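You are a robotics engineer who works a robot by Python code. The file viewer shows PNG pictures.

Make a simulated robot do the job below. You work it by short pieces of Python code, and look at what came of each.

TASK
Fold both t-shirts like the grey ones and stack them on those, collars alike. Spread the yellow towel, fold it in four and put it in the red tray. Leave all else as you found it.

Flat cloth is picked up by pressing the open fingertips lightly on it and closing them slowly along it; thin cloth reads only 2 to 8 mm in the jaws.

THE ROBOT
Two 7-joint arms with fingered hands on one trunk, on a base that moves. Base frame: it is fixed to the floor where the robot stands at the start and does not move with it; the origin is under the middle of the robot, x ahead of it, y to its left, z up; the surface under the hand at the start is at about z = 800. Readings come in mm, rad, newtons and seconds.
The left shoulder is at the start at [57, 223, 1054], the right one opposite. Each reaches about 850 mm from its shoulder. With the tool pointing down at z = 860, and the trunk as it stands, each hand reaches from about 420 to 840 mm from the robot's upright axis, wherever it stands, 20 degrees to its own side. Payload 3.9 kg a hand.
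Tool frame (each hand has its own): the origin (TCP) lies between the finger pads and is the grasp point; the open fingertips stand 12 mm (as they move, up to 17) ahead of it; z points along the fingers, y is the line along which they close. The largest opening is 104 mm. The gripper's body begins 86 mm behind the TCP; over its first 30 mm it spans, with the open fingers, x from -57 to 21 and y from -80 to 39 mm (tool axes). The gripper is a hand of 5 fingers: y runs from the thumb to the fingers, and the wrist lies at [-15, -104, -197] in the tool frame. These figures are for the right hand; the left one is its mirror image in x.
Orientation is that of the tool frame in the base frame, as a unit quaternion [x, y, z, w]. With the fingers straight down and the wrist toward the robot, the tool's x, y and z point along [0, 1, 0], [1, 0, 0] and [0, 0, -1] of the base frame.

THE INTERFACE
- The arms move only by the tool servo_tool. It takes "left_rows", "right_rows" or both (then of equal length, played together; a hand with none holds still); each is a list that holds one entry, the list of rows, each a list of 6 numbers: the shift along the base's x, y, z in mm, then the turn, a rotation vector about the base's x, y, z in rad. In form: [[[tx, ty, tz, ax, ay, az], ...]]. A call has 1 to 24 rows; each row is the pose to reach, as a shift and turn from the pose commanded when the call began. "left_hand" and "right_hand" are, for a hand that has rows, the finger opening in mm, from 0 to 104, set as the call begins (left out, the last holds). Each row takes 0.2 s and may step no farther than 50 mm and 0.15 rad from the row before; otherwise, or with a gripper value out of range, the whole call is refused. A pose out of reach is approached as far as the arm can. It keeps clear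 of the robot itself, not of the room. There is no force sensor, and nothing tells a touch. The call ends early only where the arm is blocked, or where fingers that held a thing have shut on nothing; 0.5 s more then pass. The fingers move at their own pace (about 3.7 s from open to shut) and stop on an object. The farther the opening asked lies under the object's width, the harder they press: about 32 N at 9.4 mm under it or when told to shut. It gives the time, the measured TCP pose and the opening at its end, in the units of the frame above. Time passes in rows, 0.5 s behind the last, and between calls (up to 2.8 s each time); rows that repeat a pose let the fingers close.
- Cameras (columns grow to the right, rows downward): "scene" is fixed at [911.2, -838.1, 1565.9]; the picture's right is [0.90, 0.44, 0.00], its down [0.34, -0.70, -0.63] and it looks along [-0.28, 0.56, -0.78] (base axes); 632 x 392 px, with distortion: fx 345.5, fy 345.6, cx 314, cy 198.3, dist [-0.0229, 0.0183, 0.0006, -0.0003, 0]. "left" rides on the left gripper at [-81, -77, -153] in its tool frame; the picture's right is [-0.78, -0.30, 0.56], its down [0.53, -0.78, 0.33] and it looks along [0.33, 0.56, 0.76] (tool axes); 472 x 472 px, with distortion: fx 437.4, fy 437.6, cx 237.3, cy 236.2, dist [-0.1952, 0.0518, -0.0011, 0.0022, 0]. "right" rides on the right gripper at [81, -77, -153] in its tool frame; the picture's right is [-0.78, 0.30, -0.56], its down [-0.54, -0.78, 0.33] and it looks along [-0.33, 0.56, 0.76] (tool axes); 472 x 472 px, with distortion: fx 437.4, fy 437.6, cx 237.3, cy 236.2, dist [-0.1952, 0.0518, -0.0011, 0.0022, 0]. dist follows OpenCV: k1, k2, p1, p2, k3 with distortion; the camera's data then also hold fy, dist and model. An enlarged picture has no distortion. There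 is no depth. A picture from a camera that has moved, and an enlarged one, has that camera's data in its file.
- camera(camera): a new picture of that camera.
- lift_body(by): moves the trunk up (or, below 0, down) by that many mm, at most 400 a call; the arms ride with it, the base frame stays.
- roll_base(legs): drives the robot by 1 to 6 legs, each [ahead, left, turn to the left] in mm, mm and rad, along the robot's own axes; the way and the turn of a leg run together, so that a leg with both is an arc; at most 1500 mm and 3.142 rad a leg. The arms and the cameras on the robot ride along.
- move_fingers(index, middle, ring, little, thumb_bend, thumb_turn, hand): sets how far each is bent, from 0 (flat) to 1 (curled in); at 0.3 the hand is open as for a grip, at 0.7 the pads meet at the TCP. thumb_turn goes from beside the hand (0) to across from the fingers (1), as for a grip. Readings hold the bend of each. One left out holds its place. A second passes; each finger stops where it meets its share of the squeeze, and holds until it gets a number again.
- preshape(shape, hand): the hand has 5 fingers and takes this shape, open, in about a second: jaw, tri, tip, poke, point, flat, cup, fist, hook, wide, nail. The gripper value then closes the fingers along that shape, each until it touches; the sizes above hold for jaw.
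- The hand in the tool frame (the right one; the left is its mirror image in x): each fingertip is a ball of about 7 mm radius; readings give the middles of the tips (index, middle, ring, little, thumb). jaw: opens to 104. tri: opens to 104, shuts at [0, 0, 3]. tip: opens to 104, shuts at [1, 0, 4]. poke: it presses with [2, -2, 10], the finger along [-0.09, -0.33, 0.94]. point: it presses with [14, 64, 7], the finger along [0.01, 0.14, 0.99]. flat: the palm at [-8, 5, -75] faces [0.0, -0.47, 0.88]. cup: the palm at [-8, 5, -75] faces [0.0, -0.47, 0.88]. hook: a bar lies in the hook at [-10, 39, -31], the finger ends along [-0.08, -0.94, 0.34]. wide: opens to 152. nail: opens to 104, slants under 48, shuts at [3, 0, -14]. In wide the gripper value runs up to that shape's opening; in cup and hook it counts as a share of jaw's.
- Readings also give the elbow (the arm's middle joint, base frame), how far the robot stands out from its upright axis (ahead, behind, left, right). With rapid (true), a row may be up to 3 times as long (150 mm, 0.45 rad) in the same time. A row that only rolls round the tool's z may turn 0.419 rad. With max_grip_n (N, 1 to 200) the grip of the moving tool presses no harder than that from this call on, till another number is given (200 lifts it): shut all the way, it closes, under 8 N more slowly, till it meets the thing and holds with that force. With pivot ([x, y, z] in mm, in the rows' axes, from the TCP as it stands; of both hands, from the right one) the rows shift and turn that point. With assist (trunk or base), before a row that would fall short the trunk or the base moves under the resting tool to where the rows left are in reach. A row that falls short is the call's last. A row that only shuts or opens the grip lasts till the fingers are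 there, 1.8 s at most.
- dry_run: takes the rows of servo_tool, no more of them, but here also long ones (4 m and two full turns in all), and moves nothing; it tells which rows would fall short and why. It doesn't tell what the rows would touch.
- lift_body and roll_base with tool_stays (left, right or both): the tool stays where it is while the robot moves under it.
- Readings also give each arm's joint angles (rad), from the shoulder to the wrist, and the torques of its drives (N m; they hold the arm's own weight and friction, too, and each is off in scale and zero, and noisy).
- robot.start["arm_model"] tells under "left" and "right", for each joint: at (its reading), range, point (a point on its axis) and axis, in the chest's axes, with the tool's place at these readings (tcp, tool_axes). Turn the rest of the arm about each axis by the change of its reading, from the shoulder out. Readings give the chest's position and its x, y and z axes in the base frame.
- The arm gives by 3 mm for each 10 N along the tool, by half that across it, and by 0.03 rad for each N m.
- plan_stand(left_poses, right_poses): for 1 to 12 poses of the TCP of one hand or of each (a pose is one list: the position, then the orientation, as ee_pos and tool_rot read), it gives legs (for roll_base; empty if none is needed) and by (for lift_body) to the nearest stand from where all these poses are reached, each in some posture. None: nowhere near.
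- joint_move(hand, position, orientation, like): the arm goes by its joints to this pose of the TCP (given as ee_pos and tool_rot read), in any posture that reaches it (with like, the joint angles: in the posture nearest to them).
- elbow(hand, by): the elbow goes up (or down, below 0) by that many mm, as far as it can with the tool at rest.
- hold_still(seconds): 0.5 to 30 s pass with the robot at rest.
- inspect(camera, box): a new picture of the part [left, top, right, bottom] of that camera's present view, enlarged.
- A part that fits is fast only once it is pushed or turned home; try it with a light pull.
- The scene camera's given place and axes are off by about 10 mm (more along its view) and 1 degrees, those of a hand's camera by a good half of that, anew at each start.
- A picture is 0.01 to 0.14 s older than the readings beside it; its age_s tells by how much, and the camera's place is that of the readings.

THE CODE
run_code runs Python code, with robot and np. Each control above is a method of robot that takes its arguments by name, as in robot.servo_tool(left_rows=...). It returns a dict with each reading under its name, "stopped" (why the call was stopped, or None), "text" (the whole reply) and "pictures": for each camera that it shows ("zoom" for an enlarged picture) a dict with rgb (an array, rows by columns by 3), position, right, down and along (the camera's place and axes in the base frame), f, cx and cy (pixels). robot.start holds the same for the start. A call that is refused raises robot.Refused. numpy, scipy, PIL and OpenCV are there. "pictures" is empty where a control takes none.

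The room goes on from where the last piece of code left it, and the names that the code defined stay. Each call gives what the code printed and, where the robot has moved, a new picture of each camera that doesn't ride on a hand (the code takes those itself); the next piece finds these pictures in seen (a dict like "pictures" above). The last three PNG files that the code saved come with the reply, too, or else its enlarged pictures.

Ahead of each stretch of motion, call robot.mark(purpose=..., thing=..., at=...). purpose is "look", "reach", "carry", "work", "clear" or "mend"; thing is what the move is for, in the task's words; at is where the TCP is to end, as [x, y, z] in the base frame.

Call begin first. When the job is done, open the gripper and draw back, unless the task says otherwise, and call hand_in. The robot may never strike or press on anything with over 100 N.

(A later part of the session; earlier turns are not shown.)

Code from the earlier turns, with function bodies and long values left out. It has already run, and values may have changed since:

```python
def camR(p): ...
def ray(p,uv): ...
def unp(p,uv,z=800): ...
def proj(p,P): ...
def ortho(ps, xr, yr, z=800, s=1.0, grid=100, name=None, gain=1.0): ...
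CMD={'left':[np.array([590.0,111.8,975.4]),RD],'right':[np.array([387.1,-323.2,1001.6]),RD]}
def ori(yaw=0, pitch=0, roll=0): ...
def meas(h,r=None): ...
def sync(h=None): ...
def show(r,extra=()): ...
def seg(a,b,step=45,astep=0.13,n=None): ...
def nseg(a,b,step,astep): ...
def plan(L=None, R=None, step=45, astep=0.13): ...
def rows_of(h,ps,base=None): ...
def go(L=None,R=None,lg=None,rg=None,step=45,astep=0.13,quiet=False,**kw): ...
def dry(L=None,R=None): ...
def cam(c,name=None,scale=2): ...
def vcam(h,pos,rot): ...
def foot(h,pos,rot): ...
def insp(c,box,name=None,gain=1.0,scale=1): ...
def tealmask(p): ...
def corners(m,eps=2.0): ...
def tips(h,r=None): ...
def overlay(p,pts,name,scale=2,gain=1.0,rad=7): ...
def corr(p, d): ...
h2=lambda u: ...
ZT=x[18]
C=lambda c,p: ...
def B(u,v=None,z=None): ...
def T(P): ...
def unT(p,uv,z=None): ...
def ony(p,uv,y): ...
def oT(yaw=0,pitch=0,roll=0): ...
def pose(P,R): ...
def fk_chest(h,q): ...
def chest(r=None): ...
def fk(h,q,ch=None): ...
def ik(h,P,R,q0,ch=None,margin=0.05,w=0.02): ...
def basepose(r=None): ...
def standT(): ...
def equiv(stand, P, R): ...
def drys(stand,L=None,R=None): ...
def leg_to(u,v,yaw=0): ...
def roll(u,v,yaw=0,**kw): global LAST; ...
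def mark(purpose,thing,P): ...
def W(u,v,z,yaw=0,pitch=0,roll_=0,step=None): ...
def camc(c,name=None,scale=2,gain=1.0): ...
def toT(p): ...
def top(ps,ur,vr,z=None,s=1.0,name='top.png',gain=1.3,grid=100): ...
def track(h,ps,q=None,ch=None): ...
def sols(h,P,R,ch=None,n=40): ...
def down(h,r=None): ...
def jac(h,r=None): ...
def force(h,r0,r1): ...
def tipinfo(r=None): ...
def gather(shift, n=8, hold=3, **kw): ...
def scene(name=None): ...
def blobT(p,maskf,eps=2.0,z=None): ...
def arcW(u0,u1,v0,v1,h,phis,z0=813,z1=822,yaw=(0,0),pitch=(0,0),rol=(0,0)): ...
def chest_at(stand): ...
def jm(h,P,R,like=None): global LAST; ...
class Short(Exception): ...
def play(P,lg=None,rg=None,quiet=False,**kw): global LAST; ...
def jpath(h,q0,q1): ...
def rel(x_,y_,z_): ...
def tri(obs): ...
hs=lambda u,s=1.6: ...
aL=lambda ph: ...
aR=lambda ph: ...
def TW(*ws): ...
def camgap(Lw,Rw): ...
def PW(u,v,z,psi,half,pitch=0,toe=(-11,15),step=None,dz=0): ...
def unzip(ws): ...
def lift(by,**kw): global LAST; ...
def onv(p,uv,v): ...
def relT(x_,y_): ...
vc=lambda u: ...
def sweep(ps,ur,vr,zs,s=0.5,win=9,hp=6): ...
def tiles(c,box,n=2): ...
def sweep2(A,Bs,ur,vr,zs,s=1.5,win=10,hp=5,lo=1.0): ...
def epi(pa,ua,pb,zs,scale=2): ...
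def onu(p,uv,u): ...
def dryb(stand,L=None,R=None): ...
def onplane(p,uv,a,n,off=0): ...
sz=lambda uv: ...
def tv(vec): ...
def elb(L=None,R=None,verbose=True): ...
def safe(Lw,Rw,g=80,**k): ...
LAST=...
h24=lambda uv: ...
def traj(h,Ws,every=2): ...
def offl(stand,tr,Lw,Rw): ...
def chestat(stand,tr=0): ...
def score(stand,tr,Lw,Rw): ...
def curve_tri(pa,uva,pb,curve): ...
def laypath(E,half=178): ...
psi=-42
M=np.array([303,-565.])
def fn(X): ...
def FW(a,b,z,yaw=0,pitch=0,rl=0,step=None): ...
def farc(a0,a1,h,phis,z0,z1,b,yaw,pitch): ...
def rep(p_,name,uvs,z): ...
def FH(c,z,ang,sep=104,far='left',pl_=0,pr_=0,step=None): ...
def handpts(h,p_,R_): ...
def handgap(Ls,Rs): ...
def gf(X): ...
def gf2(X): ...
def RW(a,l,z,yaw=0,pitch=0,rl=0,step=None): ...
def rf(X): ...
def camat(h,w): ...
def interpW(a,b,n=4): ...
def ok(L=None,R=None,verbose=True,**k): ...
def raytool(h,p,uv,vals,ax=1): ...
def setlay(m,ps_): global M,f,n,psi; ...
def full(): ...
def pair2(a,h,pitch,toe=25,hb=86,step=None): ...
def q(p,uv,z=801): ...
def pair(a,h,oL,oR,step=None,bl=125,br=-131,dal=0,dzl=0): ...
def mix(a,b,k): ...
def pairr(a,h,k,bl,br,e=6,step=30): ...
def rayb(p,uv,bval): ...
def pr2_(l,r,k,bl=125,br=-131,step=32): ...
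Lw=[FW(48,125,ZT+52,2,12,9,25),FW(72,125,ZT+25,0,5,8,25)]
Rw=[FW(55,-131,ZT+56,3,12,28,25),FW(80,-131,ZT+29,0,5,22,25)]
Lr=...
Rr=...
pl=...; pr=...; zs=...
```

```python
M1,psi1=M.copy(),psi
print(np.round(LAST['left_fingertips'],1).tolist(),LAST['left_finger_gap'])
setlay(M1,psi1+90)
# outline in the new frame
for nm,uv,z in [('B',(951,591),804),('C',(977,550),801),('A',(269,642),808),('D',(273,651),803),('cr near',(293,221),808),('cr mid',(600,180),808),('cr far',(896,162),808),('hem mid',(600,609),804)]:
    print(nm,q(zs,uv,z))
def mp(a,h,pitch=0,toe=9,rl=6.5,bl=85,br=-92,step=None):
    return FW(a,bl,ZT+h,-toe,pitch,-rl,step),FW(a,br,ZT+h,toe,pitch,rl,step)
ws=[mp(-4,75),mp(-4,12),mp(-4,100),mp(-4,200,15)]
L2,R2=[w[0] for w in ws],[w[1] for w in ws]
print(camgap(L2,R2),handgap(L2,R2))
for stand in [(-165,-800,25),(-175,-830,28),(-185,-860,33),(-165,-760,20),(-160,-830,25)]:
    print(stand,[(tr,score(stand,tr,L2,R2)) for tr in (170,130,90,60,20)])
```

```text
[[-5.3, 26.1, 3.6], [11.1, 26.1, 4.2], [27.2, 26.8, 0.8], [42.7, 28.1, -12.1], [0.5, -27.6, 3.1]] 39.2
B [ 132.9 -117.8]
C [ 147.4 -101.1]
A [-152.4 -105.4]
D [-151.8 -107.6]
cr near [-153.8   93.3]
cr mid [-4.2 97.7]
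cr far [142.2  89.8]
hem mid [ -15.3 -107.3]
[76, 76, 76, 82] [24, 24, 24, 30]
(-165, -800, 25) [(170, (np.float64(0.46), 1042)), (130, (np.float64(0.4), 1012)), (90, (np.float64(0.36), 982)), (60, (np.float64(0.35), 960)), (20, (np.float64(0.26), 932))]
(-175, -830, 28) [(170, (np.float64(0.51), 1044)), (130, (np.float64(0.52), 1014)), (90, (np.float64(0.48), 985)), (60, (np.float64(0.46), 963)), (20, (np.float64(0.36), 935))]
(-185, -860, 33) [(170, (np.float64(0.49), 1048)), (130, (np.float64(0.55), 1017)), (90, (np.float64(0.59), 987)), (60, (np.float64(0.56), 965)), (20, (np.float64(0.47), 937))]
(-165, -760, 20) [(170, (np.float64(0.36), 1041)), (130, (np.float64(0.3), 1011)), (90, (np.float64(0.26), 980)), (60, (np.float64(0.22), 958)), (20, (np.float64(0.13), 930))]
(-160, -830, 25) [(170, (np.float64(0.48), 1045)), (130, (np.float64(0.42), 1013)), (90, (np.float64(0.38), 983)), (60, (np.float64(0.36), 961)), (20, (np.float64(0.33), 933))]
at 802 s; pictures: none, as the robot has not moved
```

```python
def tp(u,h,pitch,v=-1315,ps_=0,toe=14,rl=6.5,half=88.5,step=None):
    nn=np.array([-np.sin(np.radians(ps_)),np.cos(np.radians(ps_))]); c_=np.array([u,v])
    return W(*(c_+half*nn),803+h,ps_-toe,pitch,-rl,step),W(*(c_-half*nn),803+h,ps_+toe,pitch,rl,step)
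for vv in (-1315,-1295):
  ws=[tp(560,200,25,vv),tp(660,165,32,vv),tp(655,120,32,vv),tp(625,98,32,vv),tp(580,65,30,vv),tp(535,33,27,vv),tp(495,42,27,vv),tp(480,130,25,vv)]
  L3,R3=[w[0] for w in ws],[w[1] for w in ws]
  print(camgap(L3,R3))
  for stand in [(-140,-1160,0),(-140,-1160,-8),(-150,-1160,-14),(-130,-1160,-3)]:
    print(vv,stand,[(tr,score(stand,tr,L3,R3)) for tr in (170,130,100,70,40)])
```

```text
[109, 111, 111, 111, 111, 110, 110, 109]
-1315 (-140, -1160, 0) [(170, (-1, 0)), (130, (-1, 0)), (100, (-1, 0)), (70, (np.float64(0.18), 945)), (40, (np.float64(0.24), 925))]
-1315 (-140, -1160, -8) [(170, (-1, 0)), (130, (-1, 0)), (100, (-1, 0)), (70, (np.float64(0.19), 938)), (40, (np.float64(0.24), 919))]
-1315 (-150, -1160, -14) [(170, (-1, 0)), (130, (-1, 0)), (100, (-1, 0)), (70, (-1, 0)), (40, (-1, 0))]
-1315 (-130, -1160, -3) [(170, (-1, 0)), (130, (np.float64(0.13), 982)), (100, (np.float64(0.23), 959)), (70, (np.float64(0.29), 938)), (40, (np.float64(0.33), 919))]
[109, 111, 111, 111, 111, 110, 110, 109]
-1295 (-140, -1160, 0) [(170, (-1, 0)), (130, (-1, 0)), (100, (np.float64(0.13), 963)), (70, (np.float64(0.22), 940)), (40, (np.float64(0.27), 920))]
-1295 (-140, -1160, -8) [(170, (-1, 0)), (130, (-1, 0)), (100, (np.float64(0.09), 956)), (70, (np.float64(0.21), 936)), (40, (np.float64(0.26), 917))]
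-1295 (-150, -1160, -14) [(170, (-1, 0)), (130, (-1, 0)), (100, (-1, 0)), (70, (-1, 0)), (40, (-1, 0))]
-1295 (-130, -1160, -3) [(170, (-1, 0)), (130, (np.float64(0.19), 977)), (100, (np.float64(0.26), 955)), (70, (np.float64(0.32), 935)), (40, (np.float64(0.35), 916))]
at 802 s; pictures: none, as the robot has not moved
```

```python
S2=(-180,-845,30)
def equivW(stand,w):
    (cu,cy)=standT()
    X=T(w[0]); d_=X[:2]-np.array(stand[:2]); dy=np.radians(cy-stand[2])
    Rm=np.array([[np.cos(dy),-np.sin(dy)],[np.sin(dy),np.cos(dy)]])
    from scipy.spatial.transform import Rotation as Rot_
    return (B(*(cu+Rm@d_),X[2]),Rot_.from_rotvec([0,0,dy])*w[1])
wl,wr=mp(-6,125)
el,er=equivW(S2,wl),equivW(S2,wr)
print(np.round(rf(T(el[0]))),np.round(rf(T(er[0]))),[np.round(rf(T(CMD[h][0]))) for h in ('left','right')])
print(safe([el],[er],g=70))
```

```text
[559. 114. 924.] [576. -62. 924.] [array([729., 253., 909.]), array([626., -29., 911.])]
True
at 802 s; pictures: scene
```

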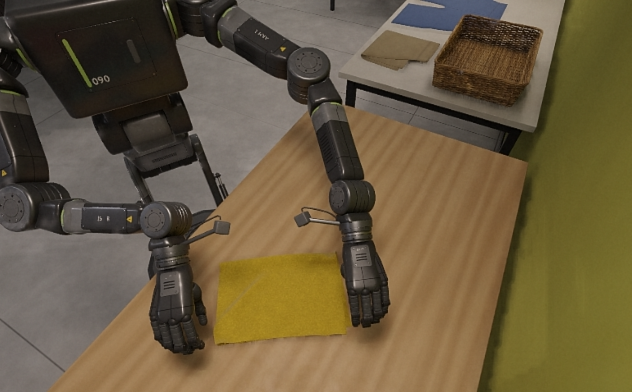

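```python
P=plan(L=[el],R=[er]); print(camgap(P['left'],P['right']))
mark('reach','yellow towel middle line',tuple(T(mp(-6,12)[1][0])))
go(L=[el],R=[er],lg=80,rg=80,quiet=True)
roll(*S2)
lift(-40)
print(standT(),[np.round(np.r_[fn(T(CMD[h][0])),CMD[h][0][2]],0) for h in ('left','right')])
print(np.round(LAST['left_fingertips'],1).tolist(),LAST['left_finger_gap'])
pr=camc('right','r.png',gain=1.3)
pl=camc('left','l.png',gain=1.3)
zs=C('scene',insp('scene',[170,220,400,370],'zs.png',1.3,2))
```

```text
[142, 127, 113, 99, 87, 76]
t=807.7 stopped=None
 left pos [631.2, -484.4, 925.5] gap 79.6  elbow [241.0, -383.0, 1075.0] err [0. 0. 0.]
 right pos [726.7, -634.6, 925.0] gap 79.6  elbow [575.0, -1016.0, 1068.0] err [0. 0. 0.]
 base [180.5, -834.8, 0.46] chest [158.2, -844.6, 1234.6] trunk [-349.0, 43.0]
stand (array([-182.4, -846.9]), np.float64(29.71))
t=808.9 stopped=None
 left pos [631.5, -485.7, 886.0] gap 79.6  elbow [243.0, -427.0, 977.0] err [0. 0. 0.]
 right pos [727.1, -635.9, 885.5] gap 79.6  elbow [547.0, -992.0, 983.0] err [0. 0. 0.]
 base [180.5, -835.0, 0.46] chest [163.7, -843.8, 1194.0] trunk [-309.0, 83.0]
 chest axes [[0.8949, 0.4453, -0.0279], [-0.4455, 0.8953, -0.0002], [0.0249, 0.0126, 0.9996]]
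[array([ 247.4, -472. ,  886. ]), array([ 351.6, -616.4,  885.5])]
(array([-182.4, -847.1]), np.float64(29.71)) [array([ -9.,  81., 886.]), array([ -8., -98., 886.])]
[[-6.3, 47.3, 3.9], [11.1, 47.1, 4.6], [26.4, 47.2, -0.5], [43.3, 46.9, -13.8], [-0.4, -47.6, 3.0]] 79.6
at 809 s; pictures: scene, r.png, l.png, zs.png
```

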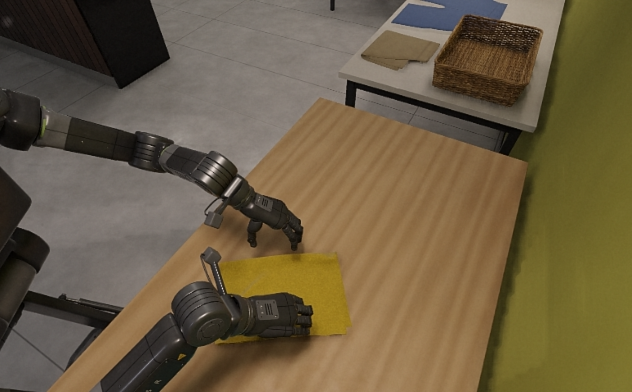

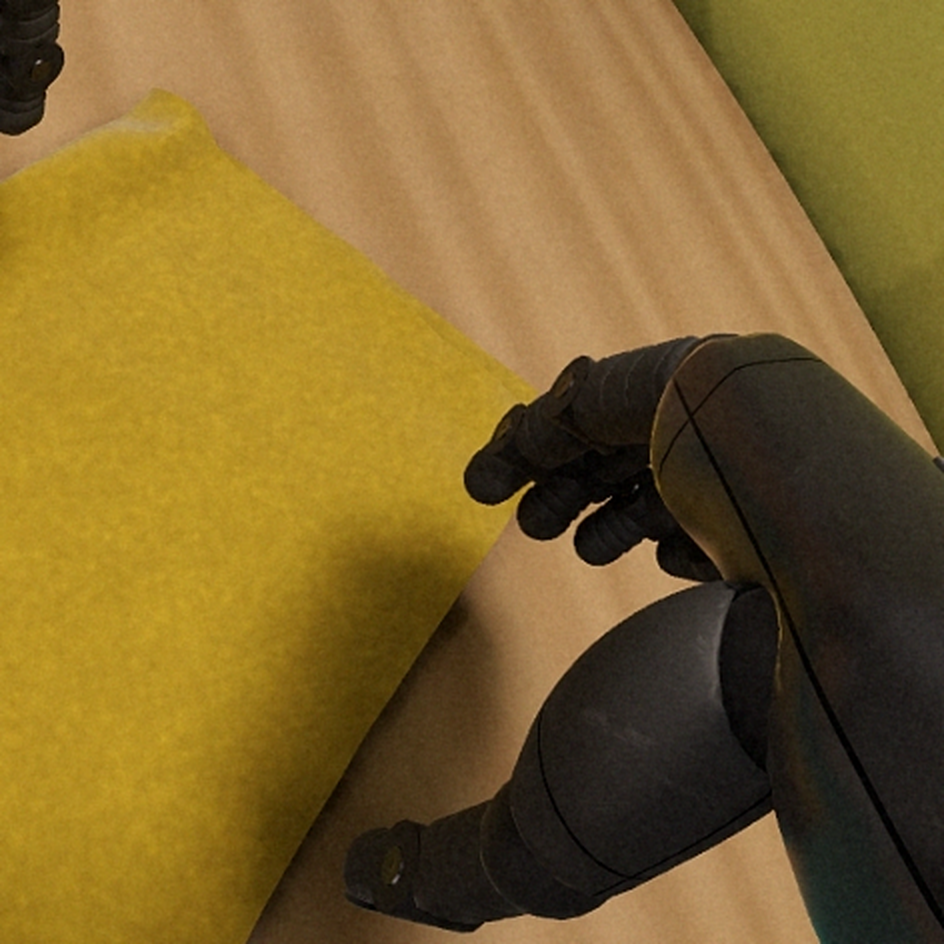

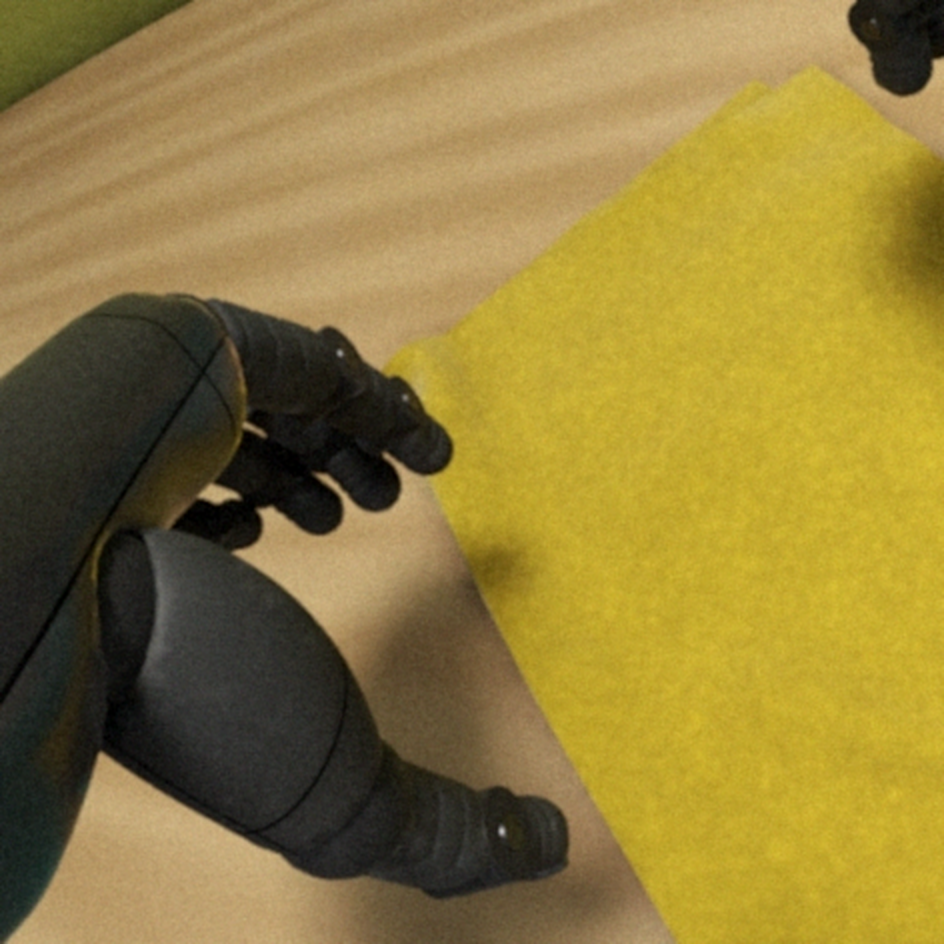

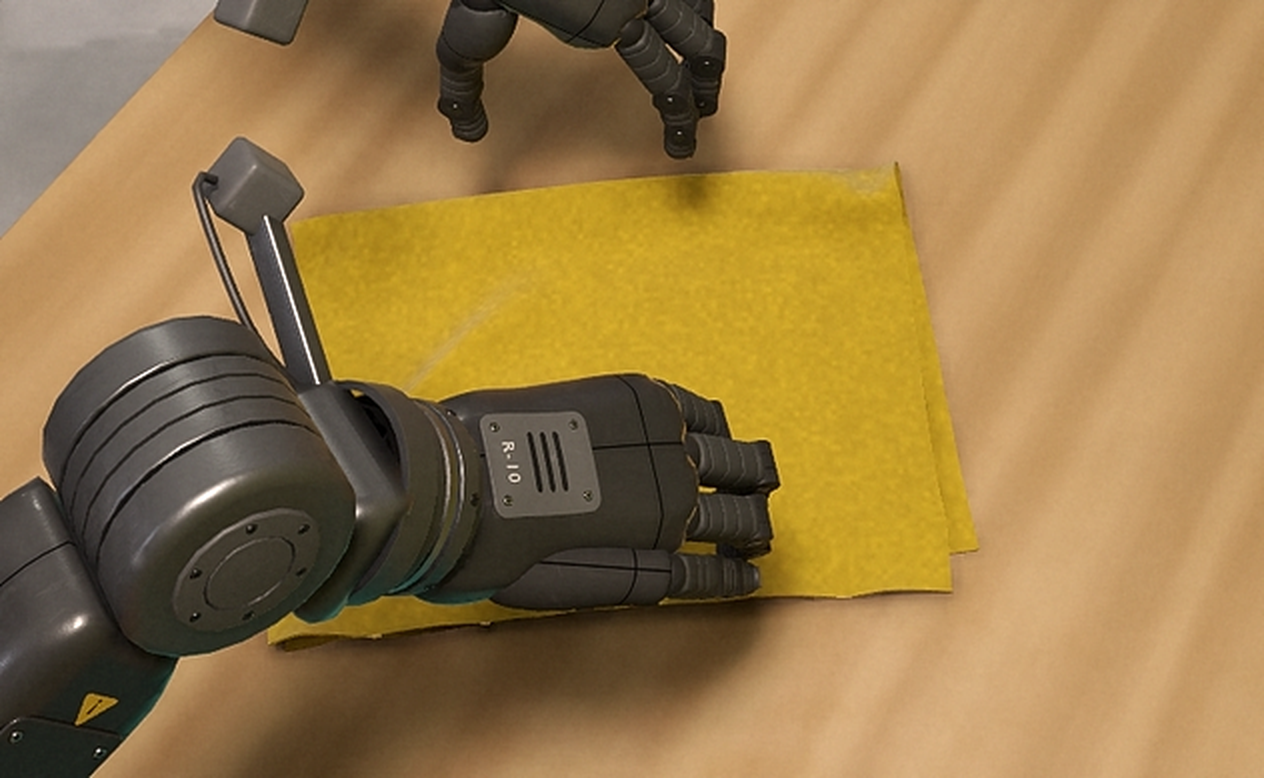

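```python
def mp(a,h,pitch=0,toe=7,rl=8.5,bl=83,br=-91,step=None):
    return FW(a,bl,ZT+h,-toe,pitch,-rl,step),FW(a,br,ZT+h,toe,pitch,rl,step)
ws=[mp(-6,30,0.8,step=30),mp(-6,11.7,0.8,step=8)]
Lw,Rw=[w[0] for w in ws],[w[1] for w in ws]
print(camgap(Lw,Rw))
if safe(Lw,Rw,g=70):
    go(L=Lw,R=Rw)
    tipinfo()
    play({h:[tuple(CMD[h])]*4 for h in ('left','right')},54,54)
    tipinfo()
    pr=camc('right','r.png',gain=1.3)
    pl=camc('left','l.png',gain=1.3)
    zs=C('scene',insp('scene',[170,220,400,370],'zs.png',1.3,2))
```

```text
[79, 79]
t=810.2 stopped=None
 left pos [633.2, -481.6, 812.6] gap 79.6  elbow [222.0, -443.0, 952.0] err [0.5 0.5 1.6]
 right pos [726.1, -629.1, 813.6] gap 79.2  elbow [523.0, -993.0, 958.0] err [0.6 0.1 2.6]
 base [180.5, -834.9, 0.46] chest [162.3, -844.6, 1194.1] trunk [-309.0, 83.0]
left tcp [ 248.8 -467.9  812.6] tips z [803.4 801.5 803.1 813.9 801.9] bend [0.39, 0.39, 0.39, 0.4, 0.4, 0.99] gap 79.6 tq [12.33, 0.67, 3.26, 3.12, -0.02, 0.43, -0.02]
right tcp [ 350.2 -609.7  813.6] tips z [804.5 802.7 803.  815.3 802.6] bend [0.39, 0.4, 0.39, 0.4, 0.39, 0.99] gap 79.2 tq [12.98, -1.59, 2.34, 2.85, 0.12, 0.23, -0.11]
t=811.9 stopped=None
 left pos [633.8, -481.9, 812.0] gap 25.6  elbow [223.0, -443.0, 952.0] err [1.1 0.2 1. ]
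 right pos [726.8, -628.3, 813.5] gap 23.8  elbow [523.0, -993.0, 958.0] err [1.3 0.9 2.5]
 base [180.6, -834.9, 0.46] chest [163.1, -844.1, 1194.0] trunk [-309.0, 83.0]
left tcp [ 249.5 -468.1  812. ] tips z [803.2 801.  801.8 811.5 802.3] bend [0.62, 0.61, 0.64, 0.63, 0.62, 1.0] gap 25.6 tq [12.23, 1.78, 3.34, 3.47, -0.08, 0.25, -0.01]
right tcp [ 350.9 -608.8  813.5] tips z [804.5 801.6 802.9 812.5 805.1] bend [0.64, 0.62, 0.65, 0.65, 0.61, 1.0] gap 23.8 tq [12.48, -0.82, 2.28, 3.24, 0.14, -0.15, -0.11]
at 813 s; pictures: scene, r.png, l.png, zs.png
```

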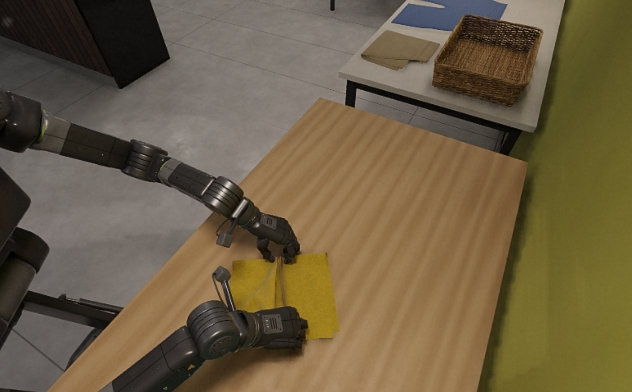

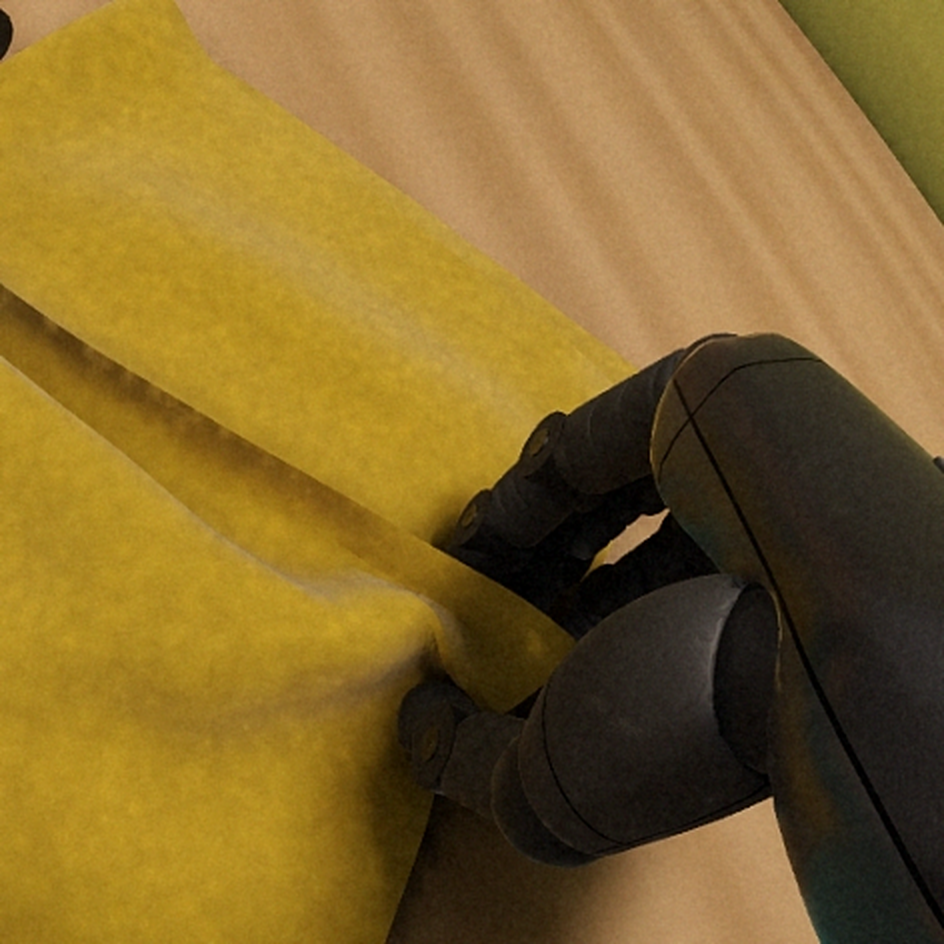

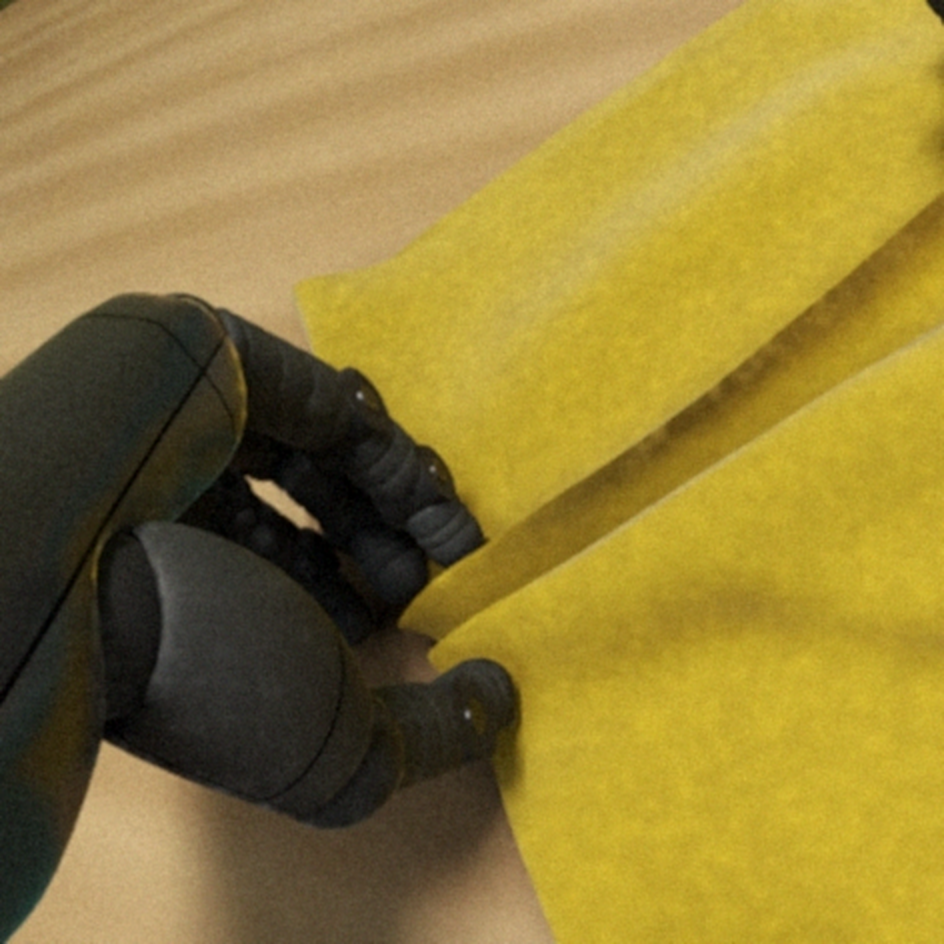

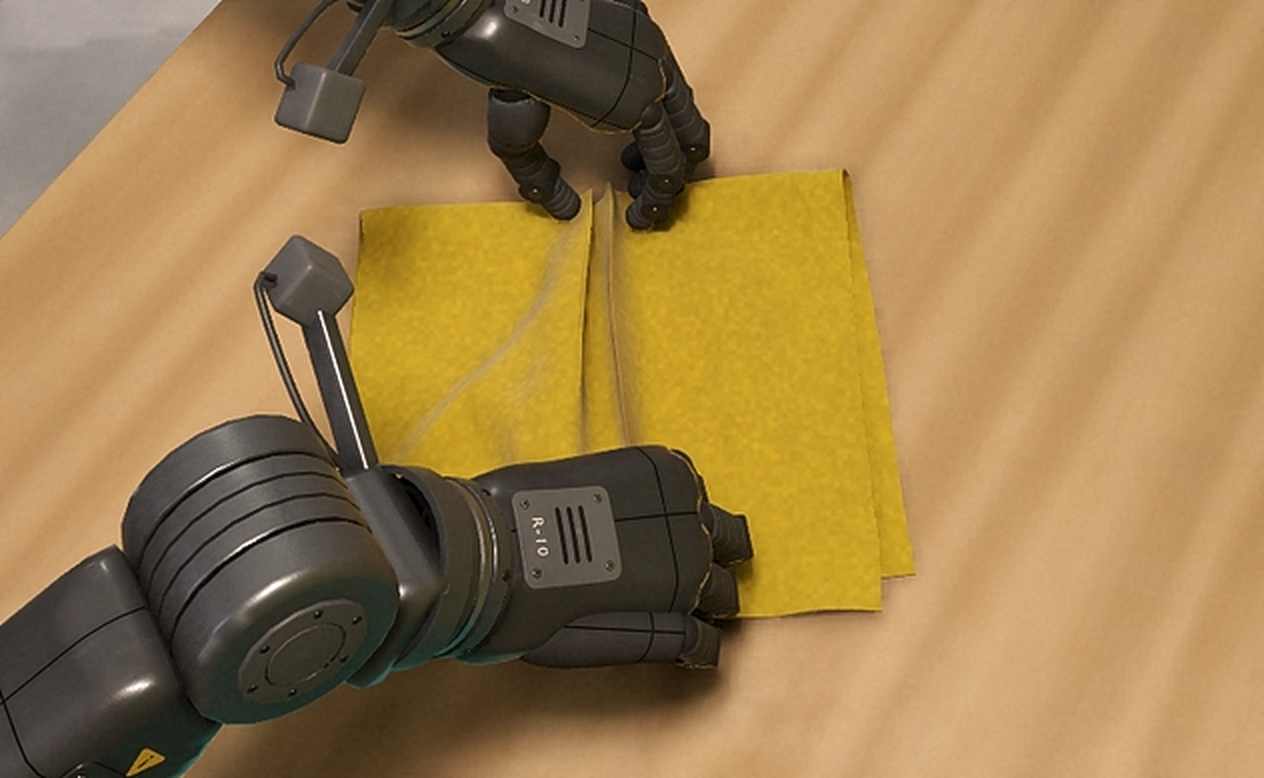

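```python
print('B',q(zs,(881,609),804),'C',q(zs,(915,574)),'cr near',q(zs,(360,211),808),'cr far',q(zs,(846,169),808))
mark('mend','yellow towel middle line',tuple(T(CMD['right'][0])))
play({h:[tuple(CMD[h])]*5 for h in ('left','right')},56,56)
tipinfo()
pr=camc('right','r.png',gain=1.3)
pl=camc('left','l.png',gain=1.3)
zs=C('scene',insp('scene',[170,220,400,370],'zs.png',1.3,2))
```

```text
B [ 102.3 -121.6] C [ 119.2 -108. ] cr near [-121.5   94.8] cr far [117.1  88.9]
t=814.6 stopped=None
 left pos [634.3, -481.7, 812.6] gap 35.6  elbow [223.0, -443.0, 952.0] err [1.6 0.4 1.6]
 right pos [727.1, -628.2, 813.6] gap 39.2  elbow [523.0, -993.0, 958.0] err [1.6 1.  2.6]
 base [180.6, -834.9, 0.46] chest [163.0, -844.2, 1194.0] trunk [-309.0, 83.0]
left tcp [ 249.9 -467.9  812.6] tips z [803.9 801.5 800.8 812.8 802.7] bend [0.58, 0.55, 0.59, 0.6, 0.58, 1.0] gap 35.6 tq [11.69, 1.72, 3.28, 2.81, -0.01, 0.2, -0.05]
right tcp [ 351.2 -608.7  813.6] tips z [805.6 802.7 802.3 812.7 804.7] bend [0.57, 0.54, 0.58, 0.59, 0.56, 1.0] gap 39.2 tq [12.28, -1.03, 2.18, 3.16, 0.19, -0.35, -0.1]
at 815 s; pictures: scene, r.png, l.png, zs.png
```

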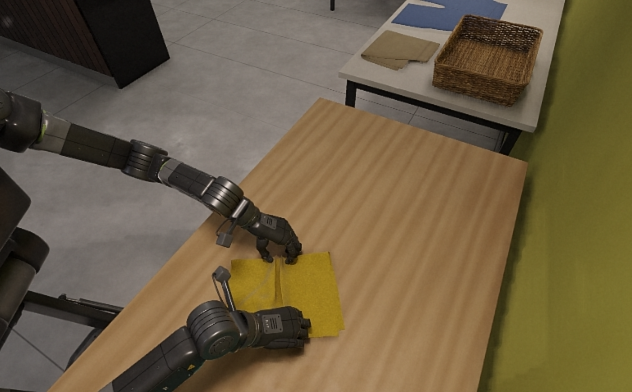

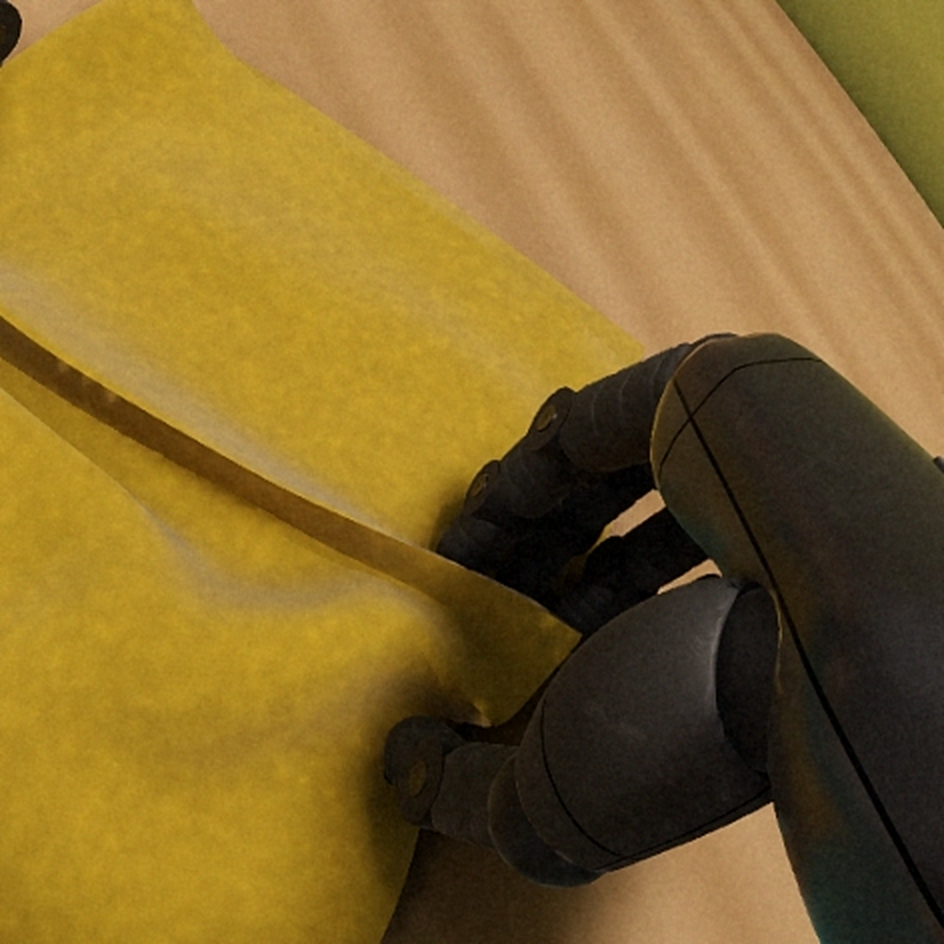

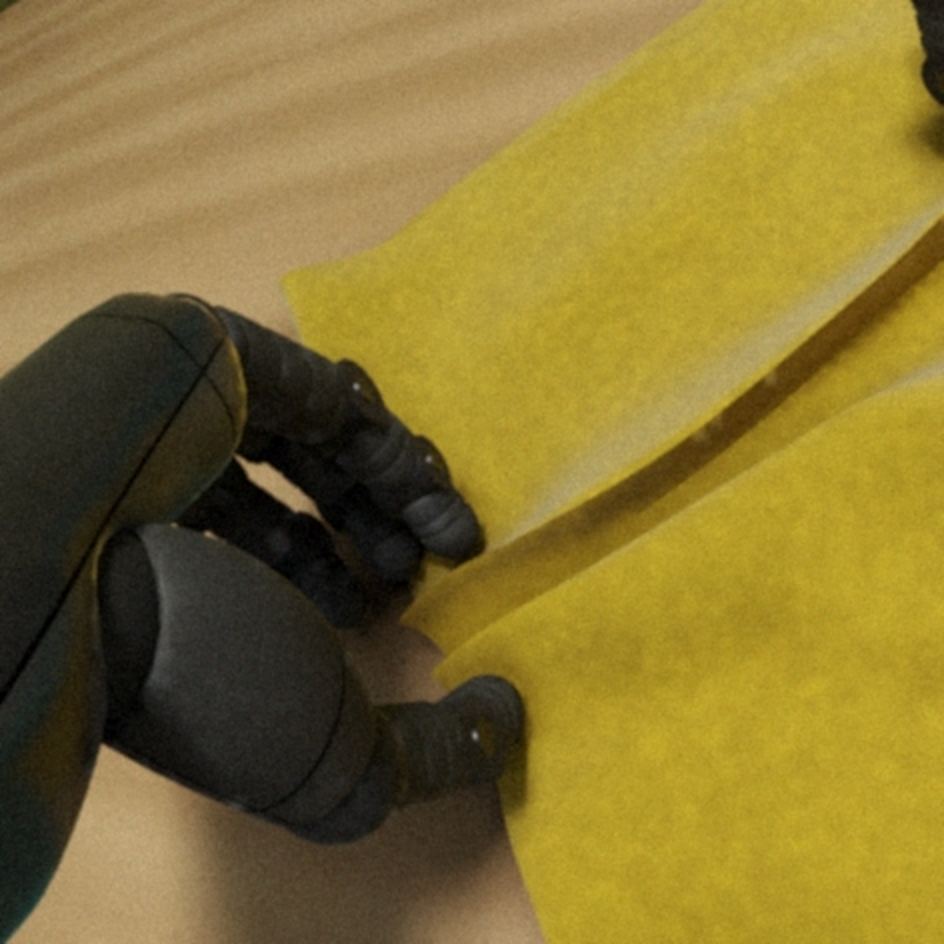

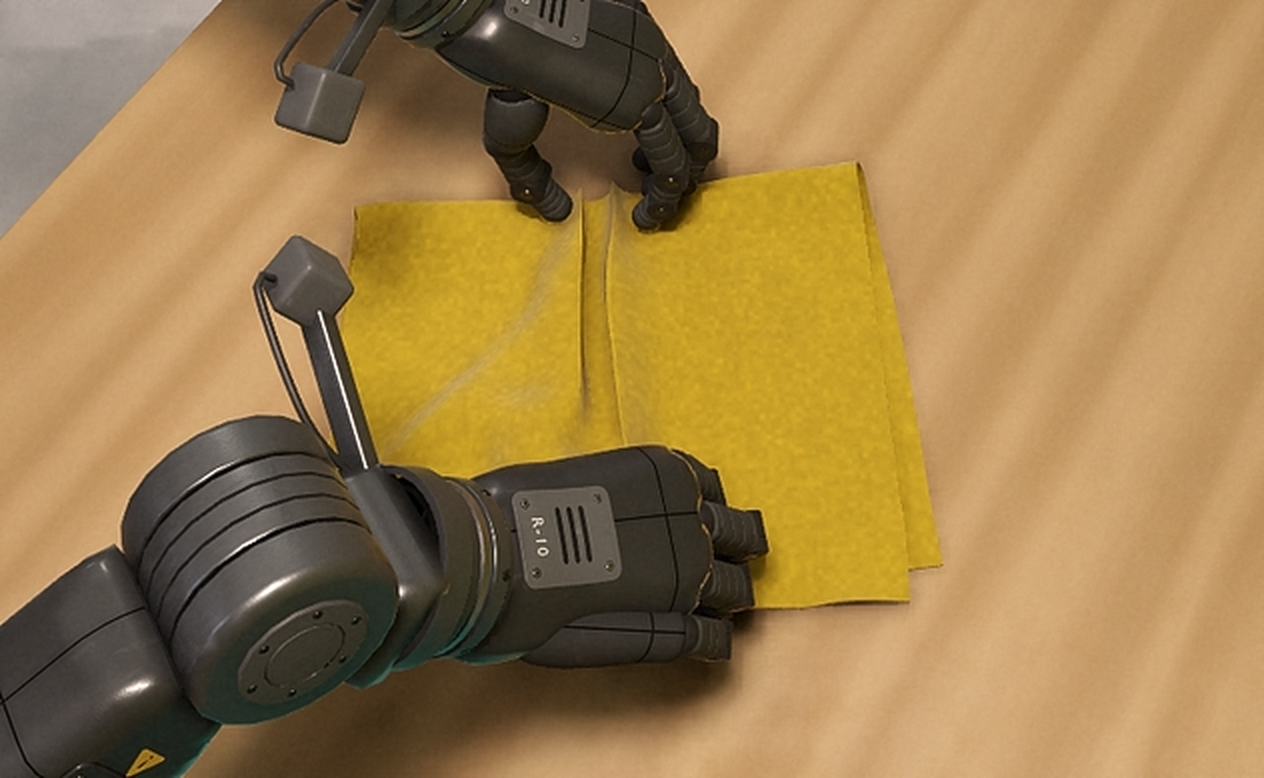

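```python
play({h:[tuple(CMD[h])]*4 for h in ('left','right')},76,72)
tipinfo()
pr=camc('right','r.png',gain=1.3)
pl=camc('left','l.png',gain=1.3)
zs=C('scene',insp('scene',[170,220,400,370],'zs.png',1.3,2))
```

```text
t=816.7 stopped=None
 left pos [633.9, -481.9, 813.2] gap 59.8  elbow [223.0, -443.0, 952.0] err [1.2 0.2 2.2]
 right pos [726.6, -628.4, 814.0] gap 61.6  elbow [523.0, -993.0, 958.0] err [1.1 0.8 3. ]
 base [180.6, -834.9, 0.46] chest [162.7, -844.4, 1194.0] trunk [-309.0, 83.0]
left tcp [ 249.6 -468.1  813.2] tips z [804.  800.7 802.6 810.7 803. ] bend [0.47, 0.45, 0.5, 0.5, 0.47, 0.99] gap 59.8 tq [10.85, 1.91, 3.02, 3.26, -0.05, 0.19, 0.03]
right tcp [ 350.7 -608.9  814. ] tips z [805.5 801.9 804.1 813.2 803.5] bend [0.47, 0.44, 0.49, 0.49, 0.47, 0.99] gap 61.6 tq [12.5, -1.01, 2.16, 2.73, 0.08, -0.22, -0.15]
at 817 s; pictures: scene, r.png, l.png, zs.png
```

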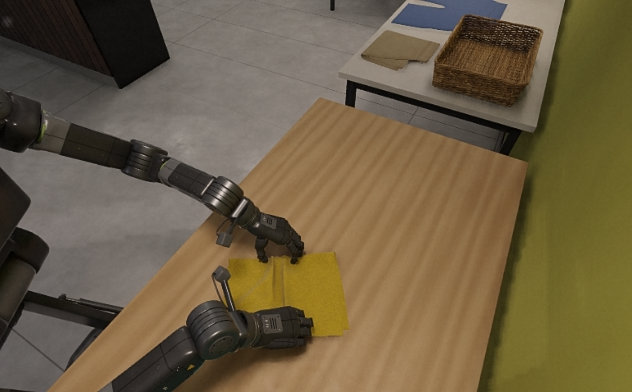

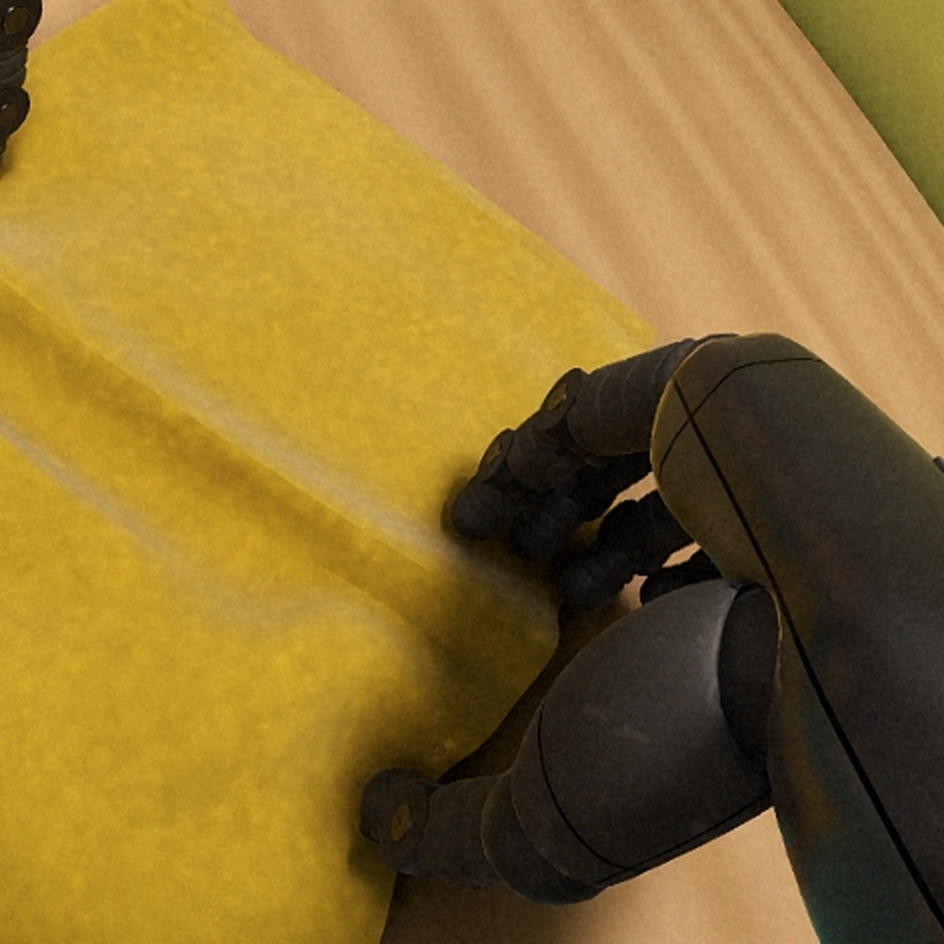

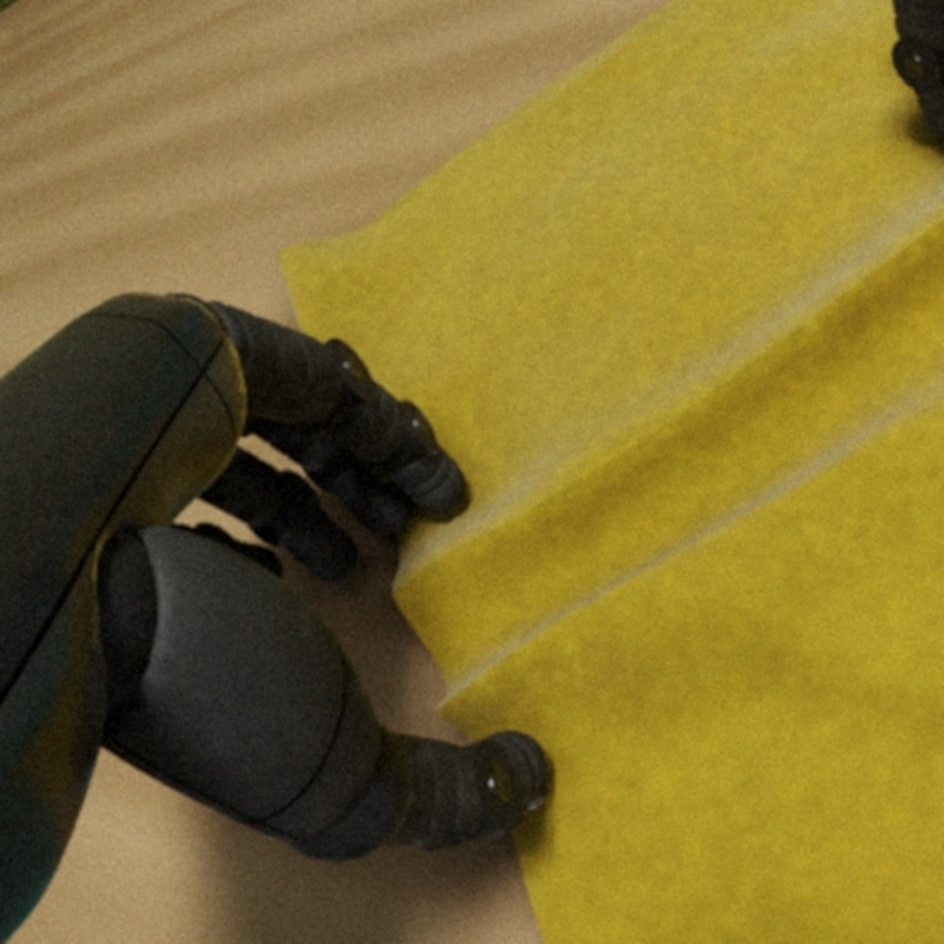

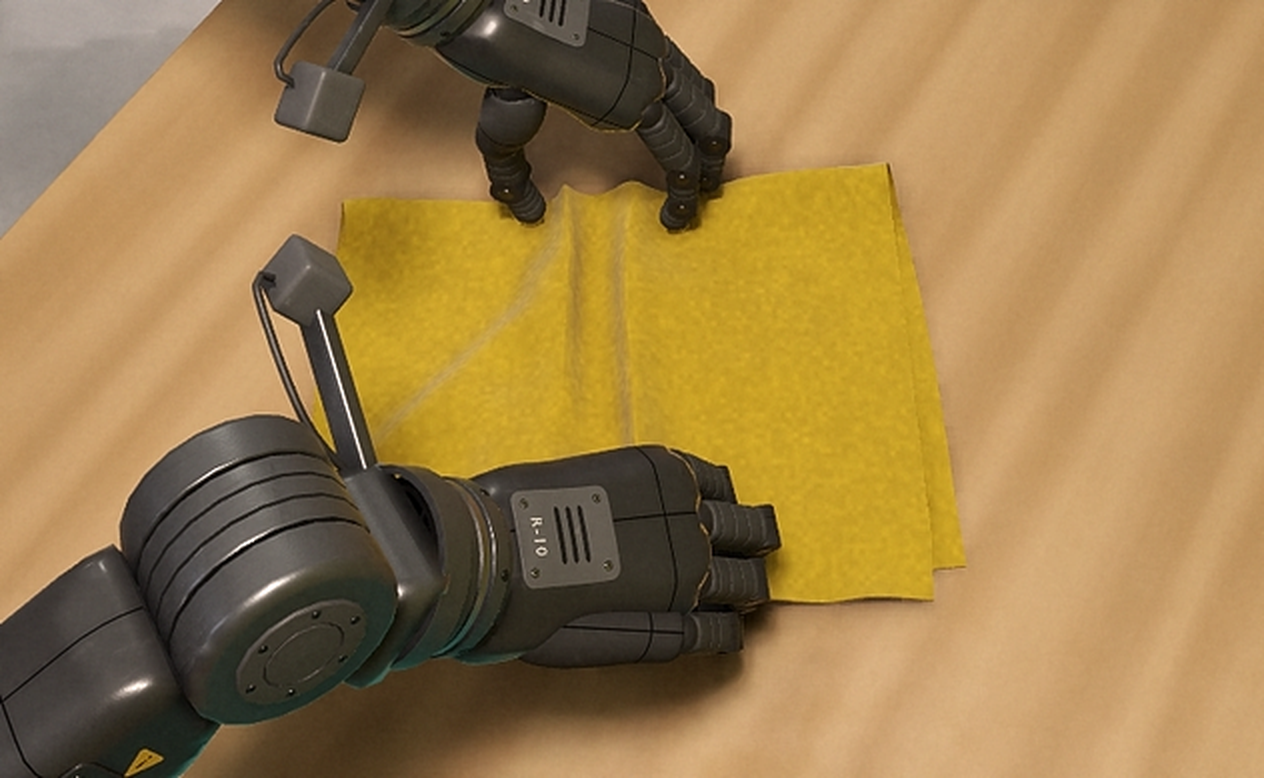

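```python
play({h:[tuple(CMD[h])]*3 for h in ('left','right')},98,94,quiet=True)
tipinfo()
w=mp(-6,30,0.8)
go(L=[w[0]],R=[w[1]],step=10,quiet=True)
play({h:[tuple(CMD[h])]*7 for h in ('left','right')},30,30,quiet=True)
tipinfo()
pr=camc('right','r.png',gain=1.3)
pl=camc('left','l.png',gain=1.3)
zs=C('scene',insp('scene',[170,220,400,370],'zs.png',1.3,2))
```

```text
left tcp [ 249.1 -468.3  811.7] tips z [802.8 801.2 801.8 817.6 802.1] bend [0.33, 0.29, 0.33, 0.33, 0.32, 0.97] gap 99.0 tq [12.85, 1.67, 3.77, 3.47, -0.26, 0.4, -0.06]
right tcp [ 350.1 -609.4  813. ] tips z [803.5 802.4 803.5 818.5 802.9] bend [0.34, 0.31, 0.35, 0.35, 0.21, 0.97] gap 97.6 tq [13.24, -0.63, 2.81, 3.48, -0.01, 0.07, -0.08]
left tcp [ 249.1 -467.   827.6] tips z [818.  815.7 817.2 827.5 817.3] bend [0.59, 0.59, 0.59, 0.59, 0.59, 1.0] gap 28.4 tq [14.09, 1.86, 4.67, 4.46, -0.3, 0.86, -0.09]
right tcp [ 349.2 -608.6  828.3] tips z [818.9 816.3 817.3 827.4 817.6] bend [0.59, 0.59, 0.58, 0.58, 0.59, 1.0] gap 30.2 tq [15.62, -1.54, 3.7, 4.76, -0.06, 0.65, -0.05]
at 824 s; pictures: scene, r.png, l.png, zs.png
```

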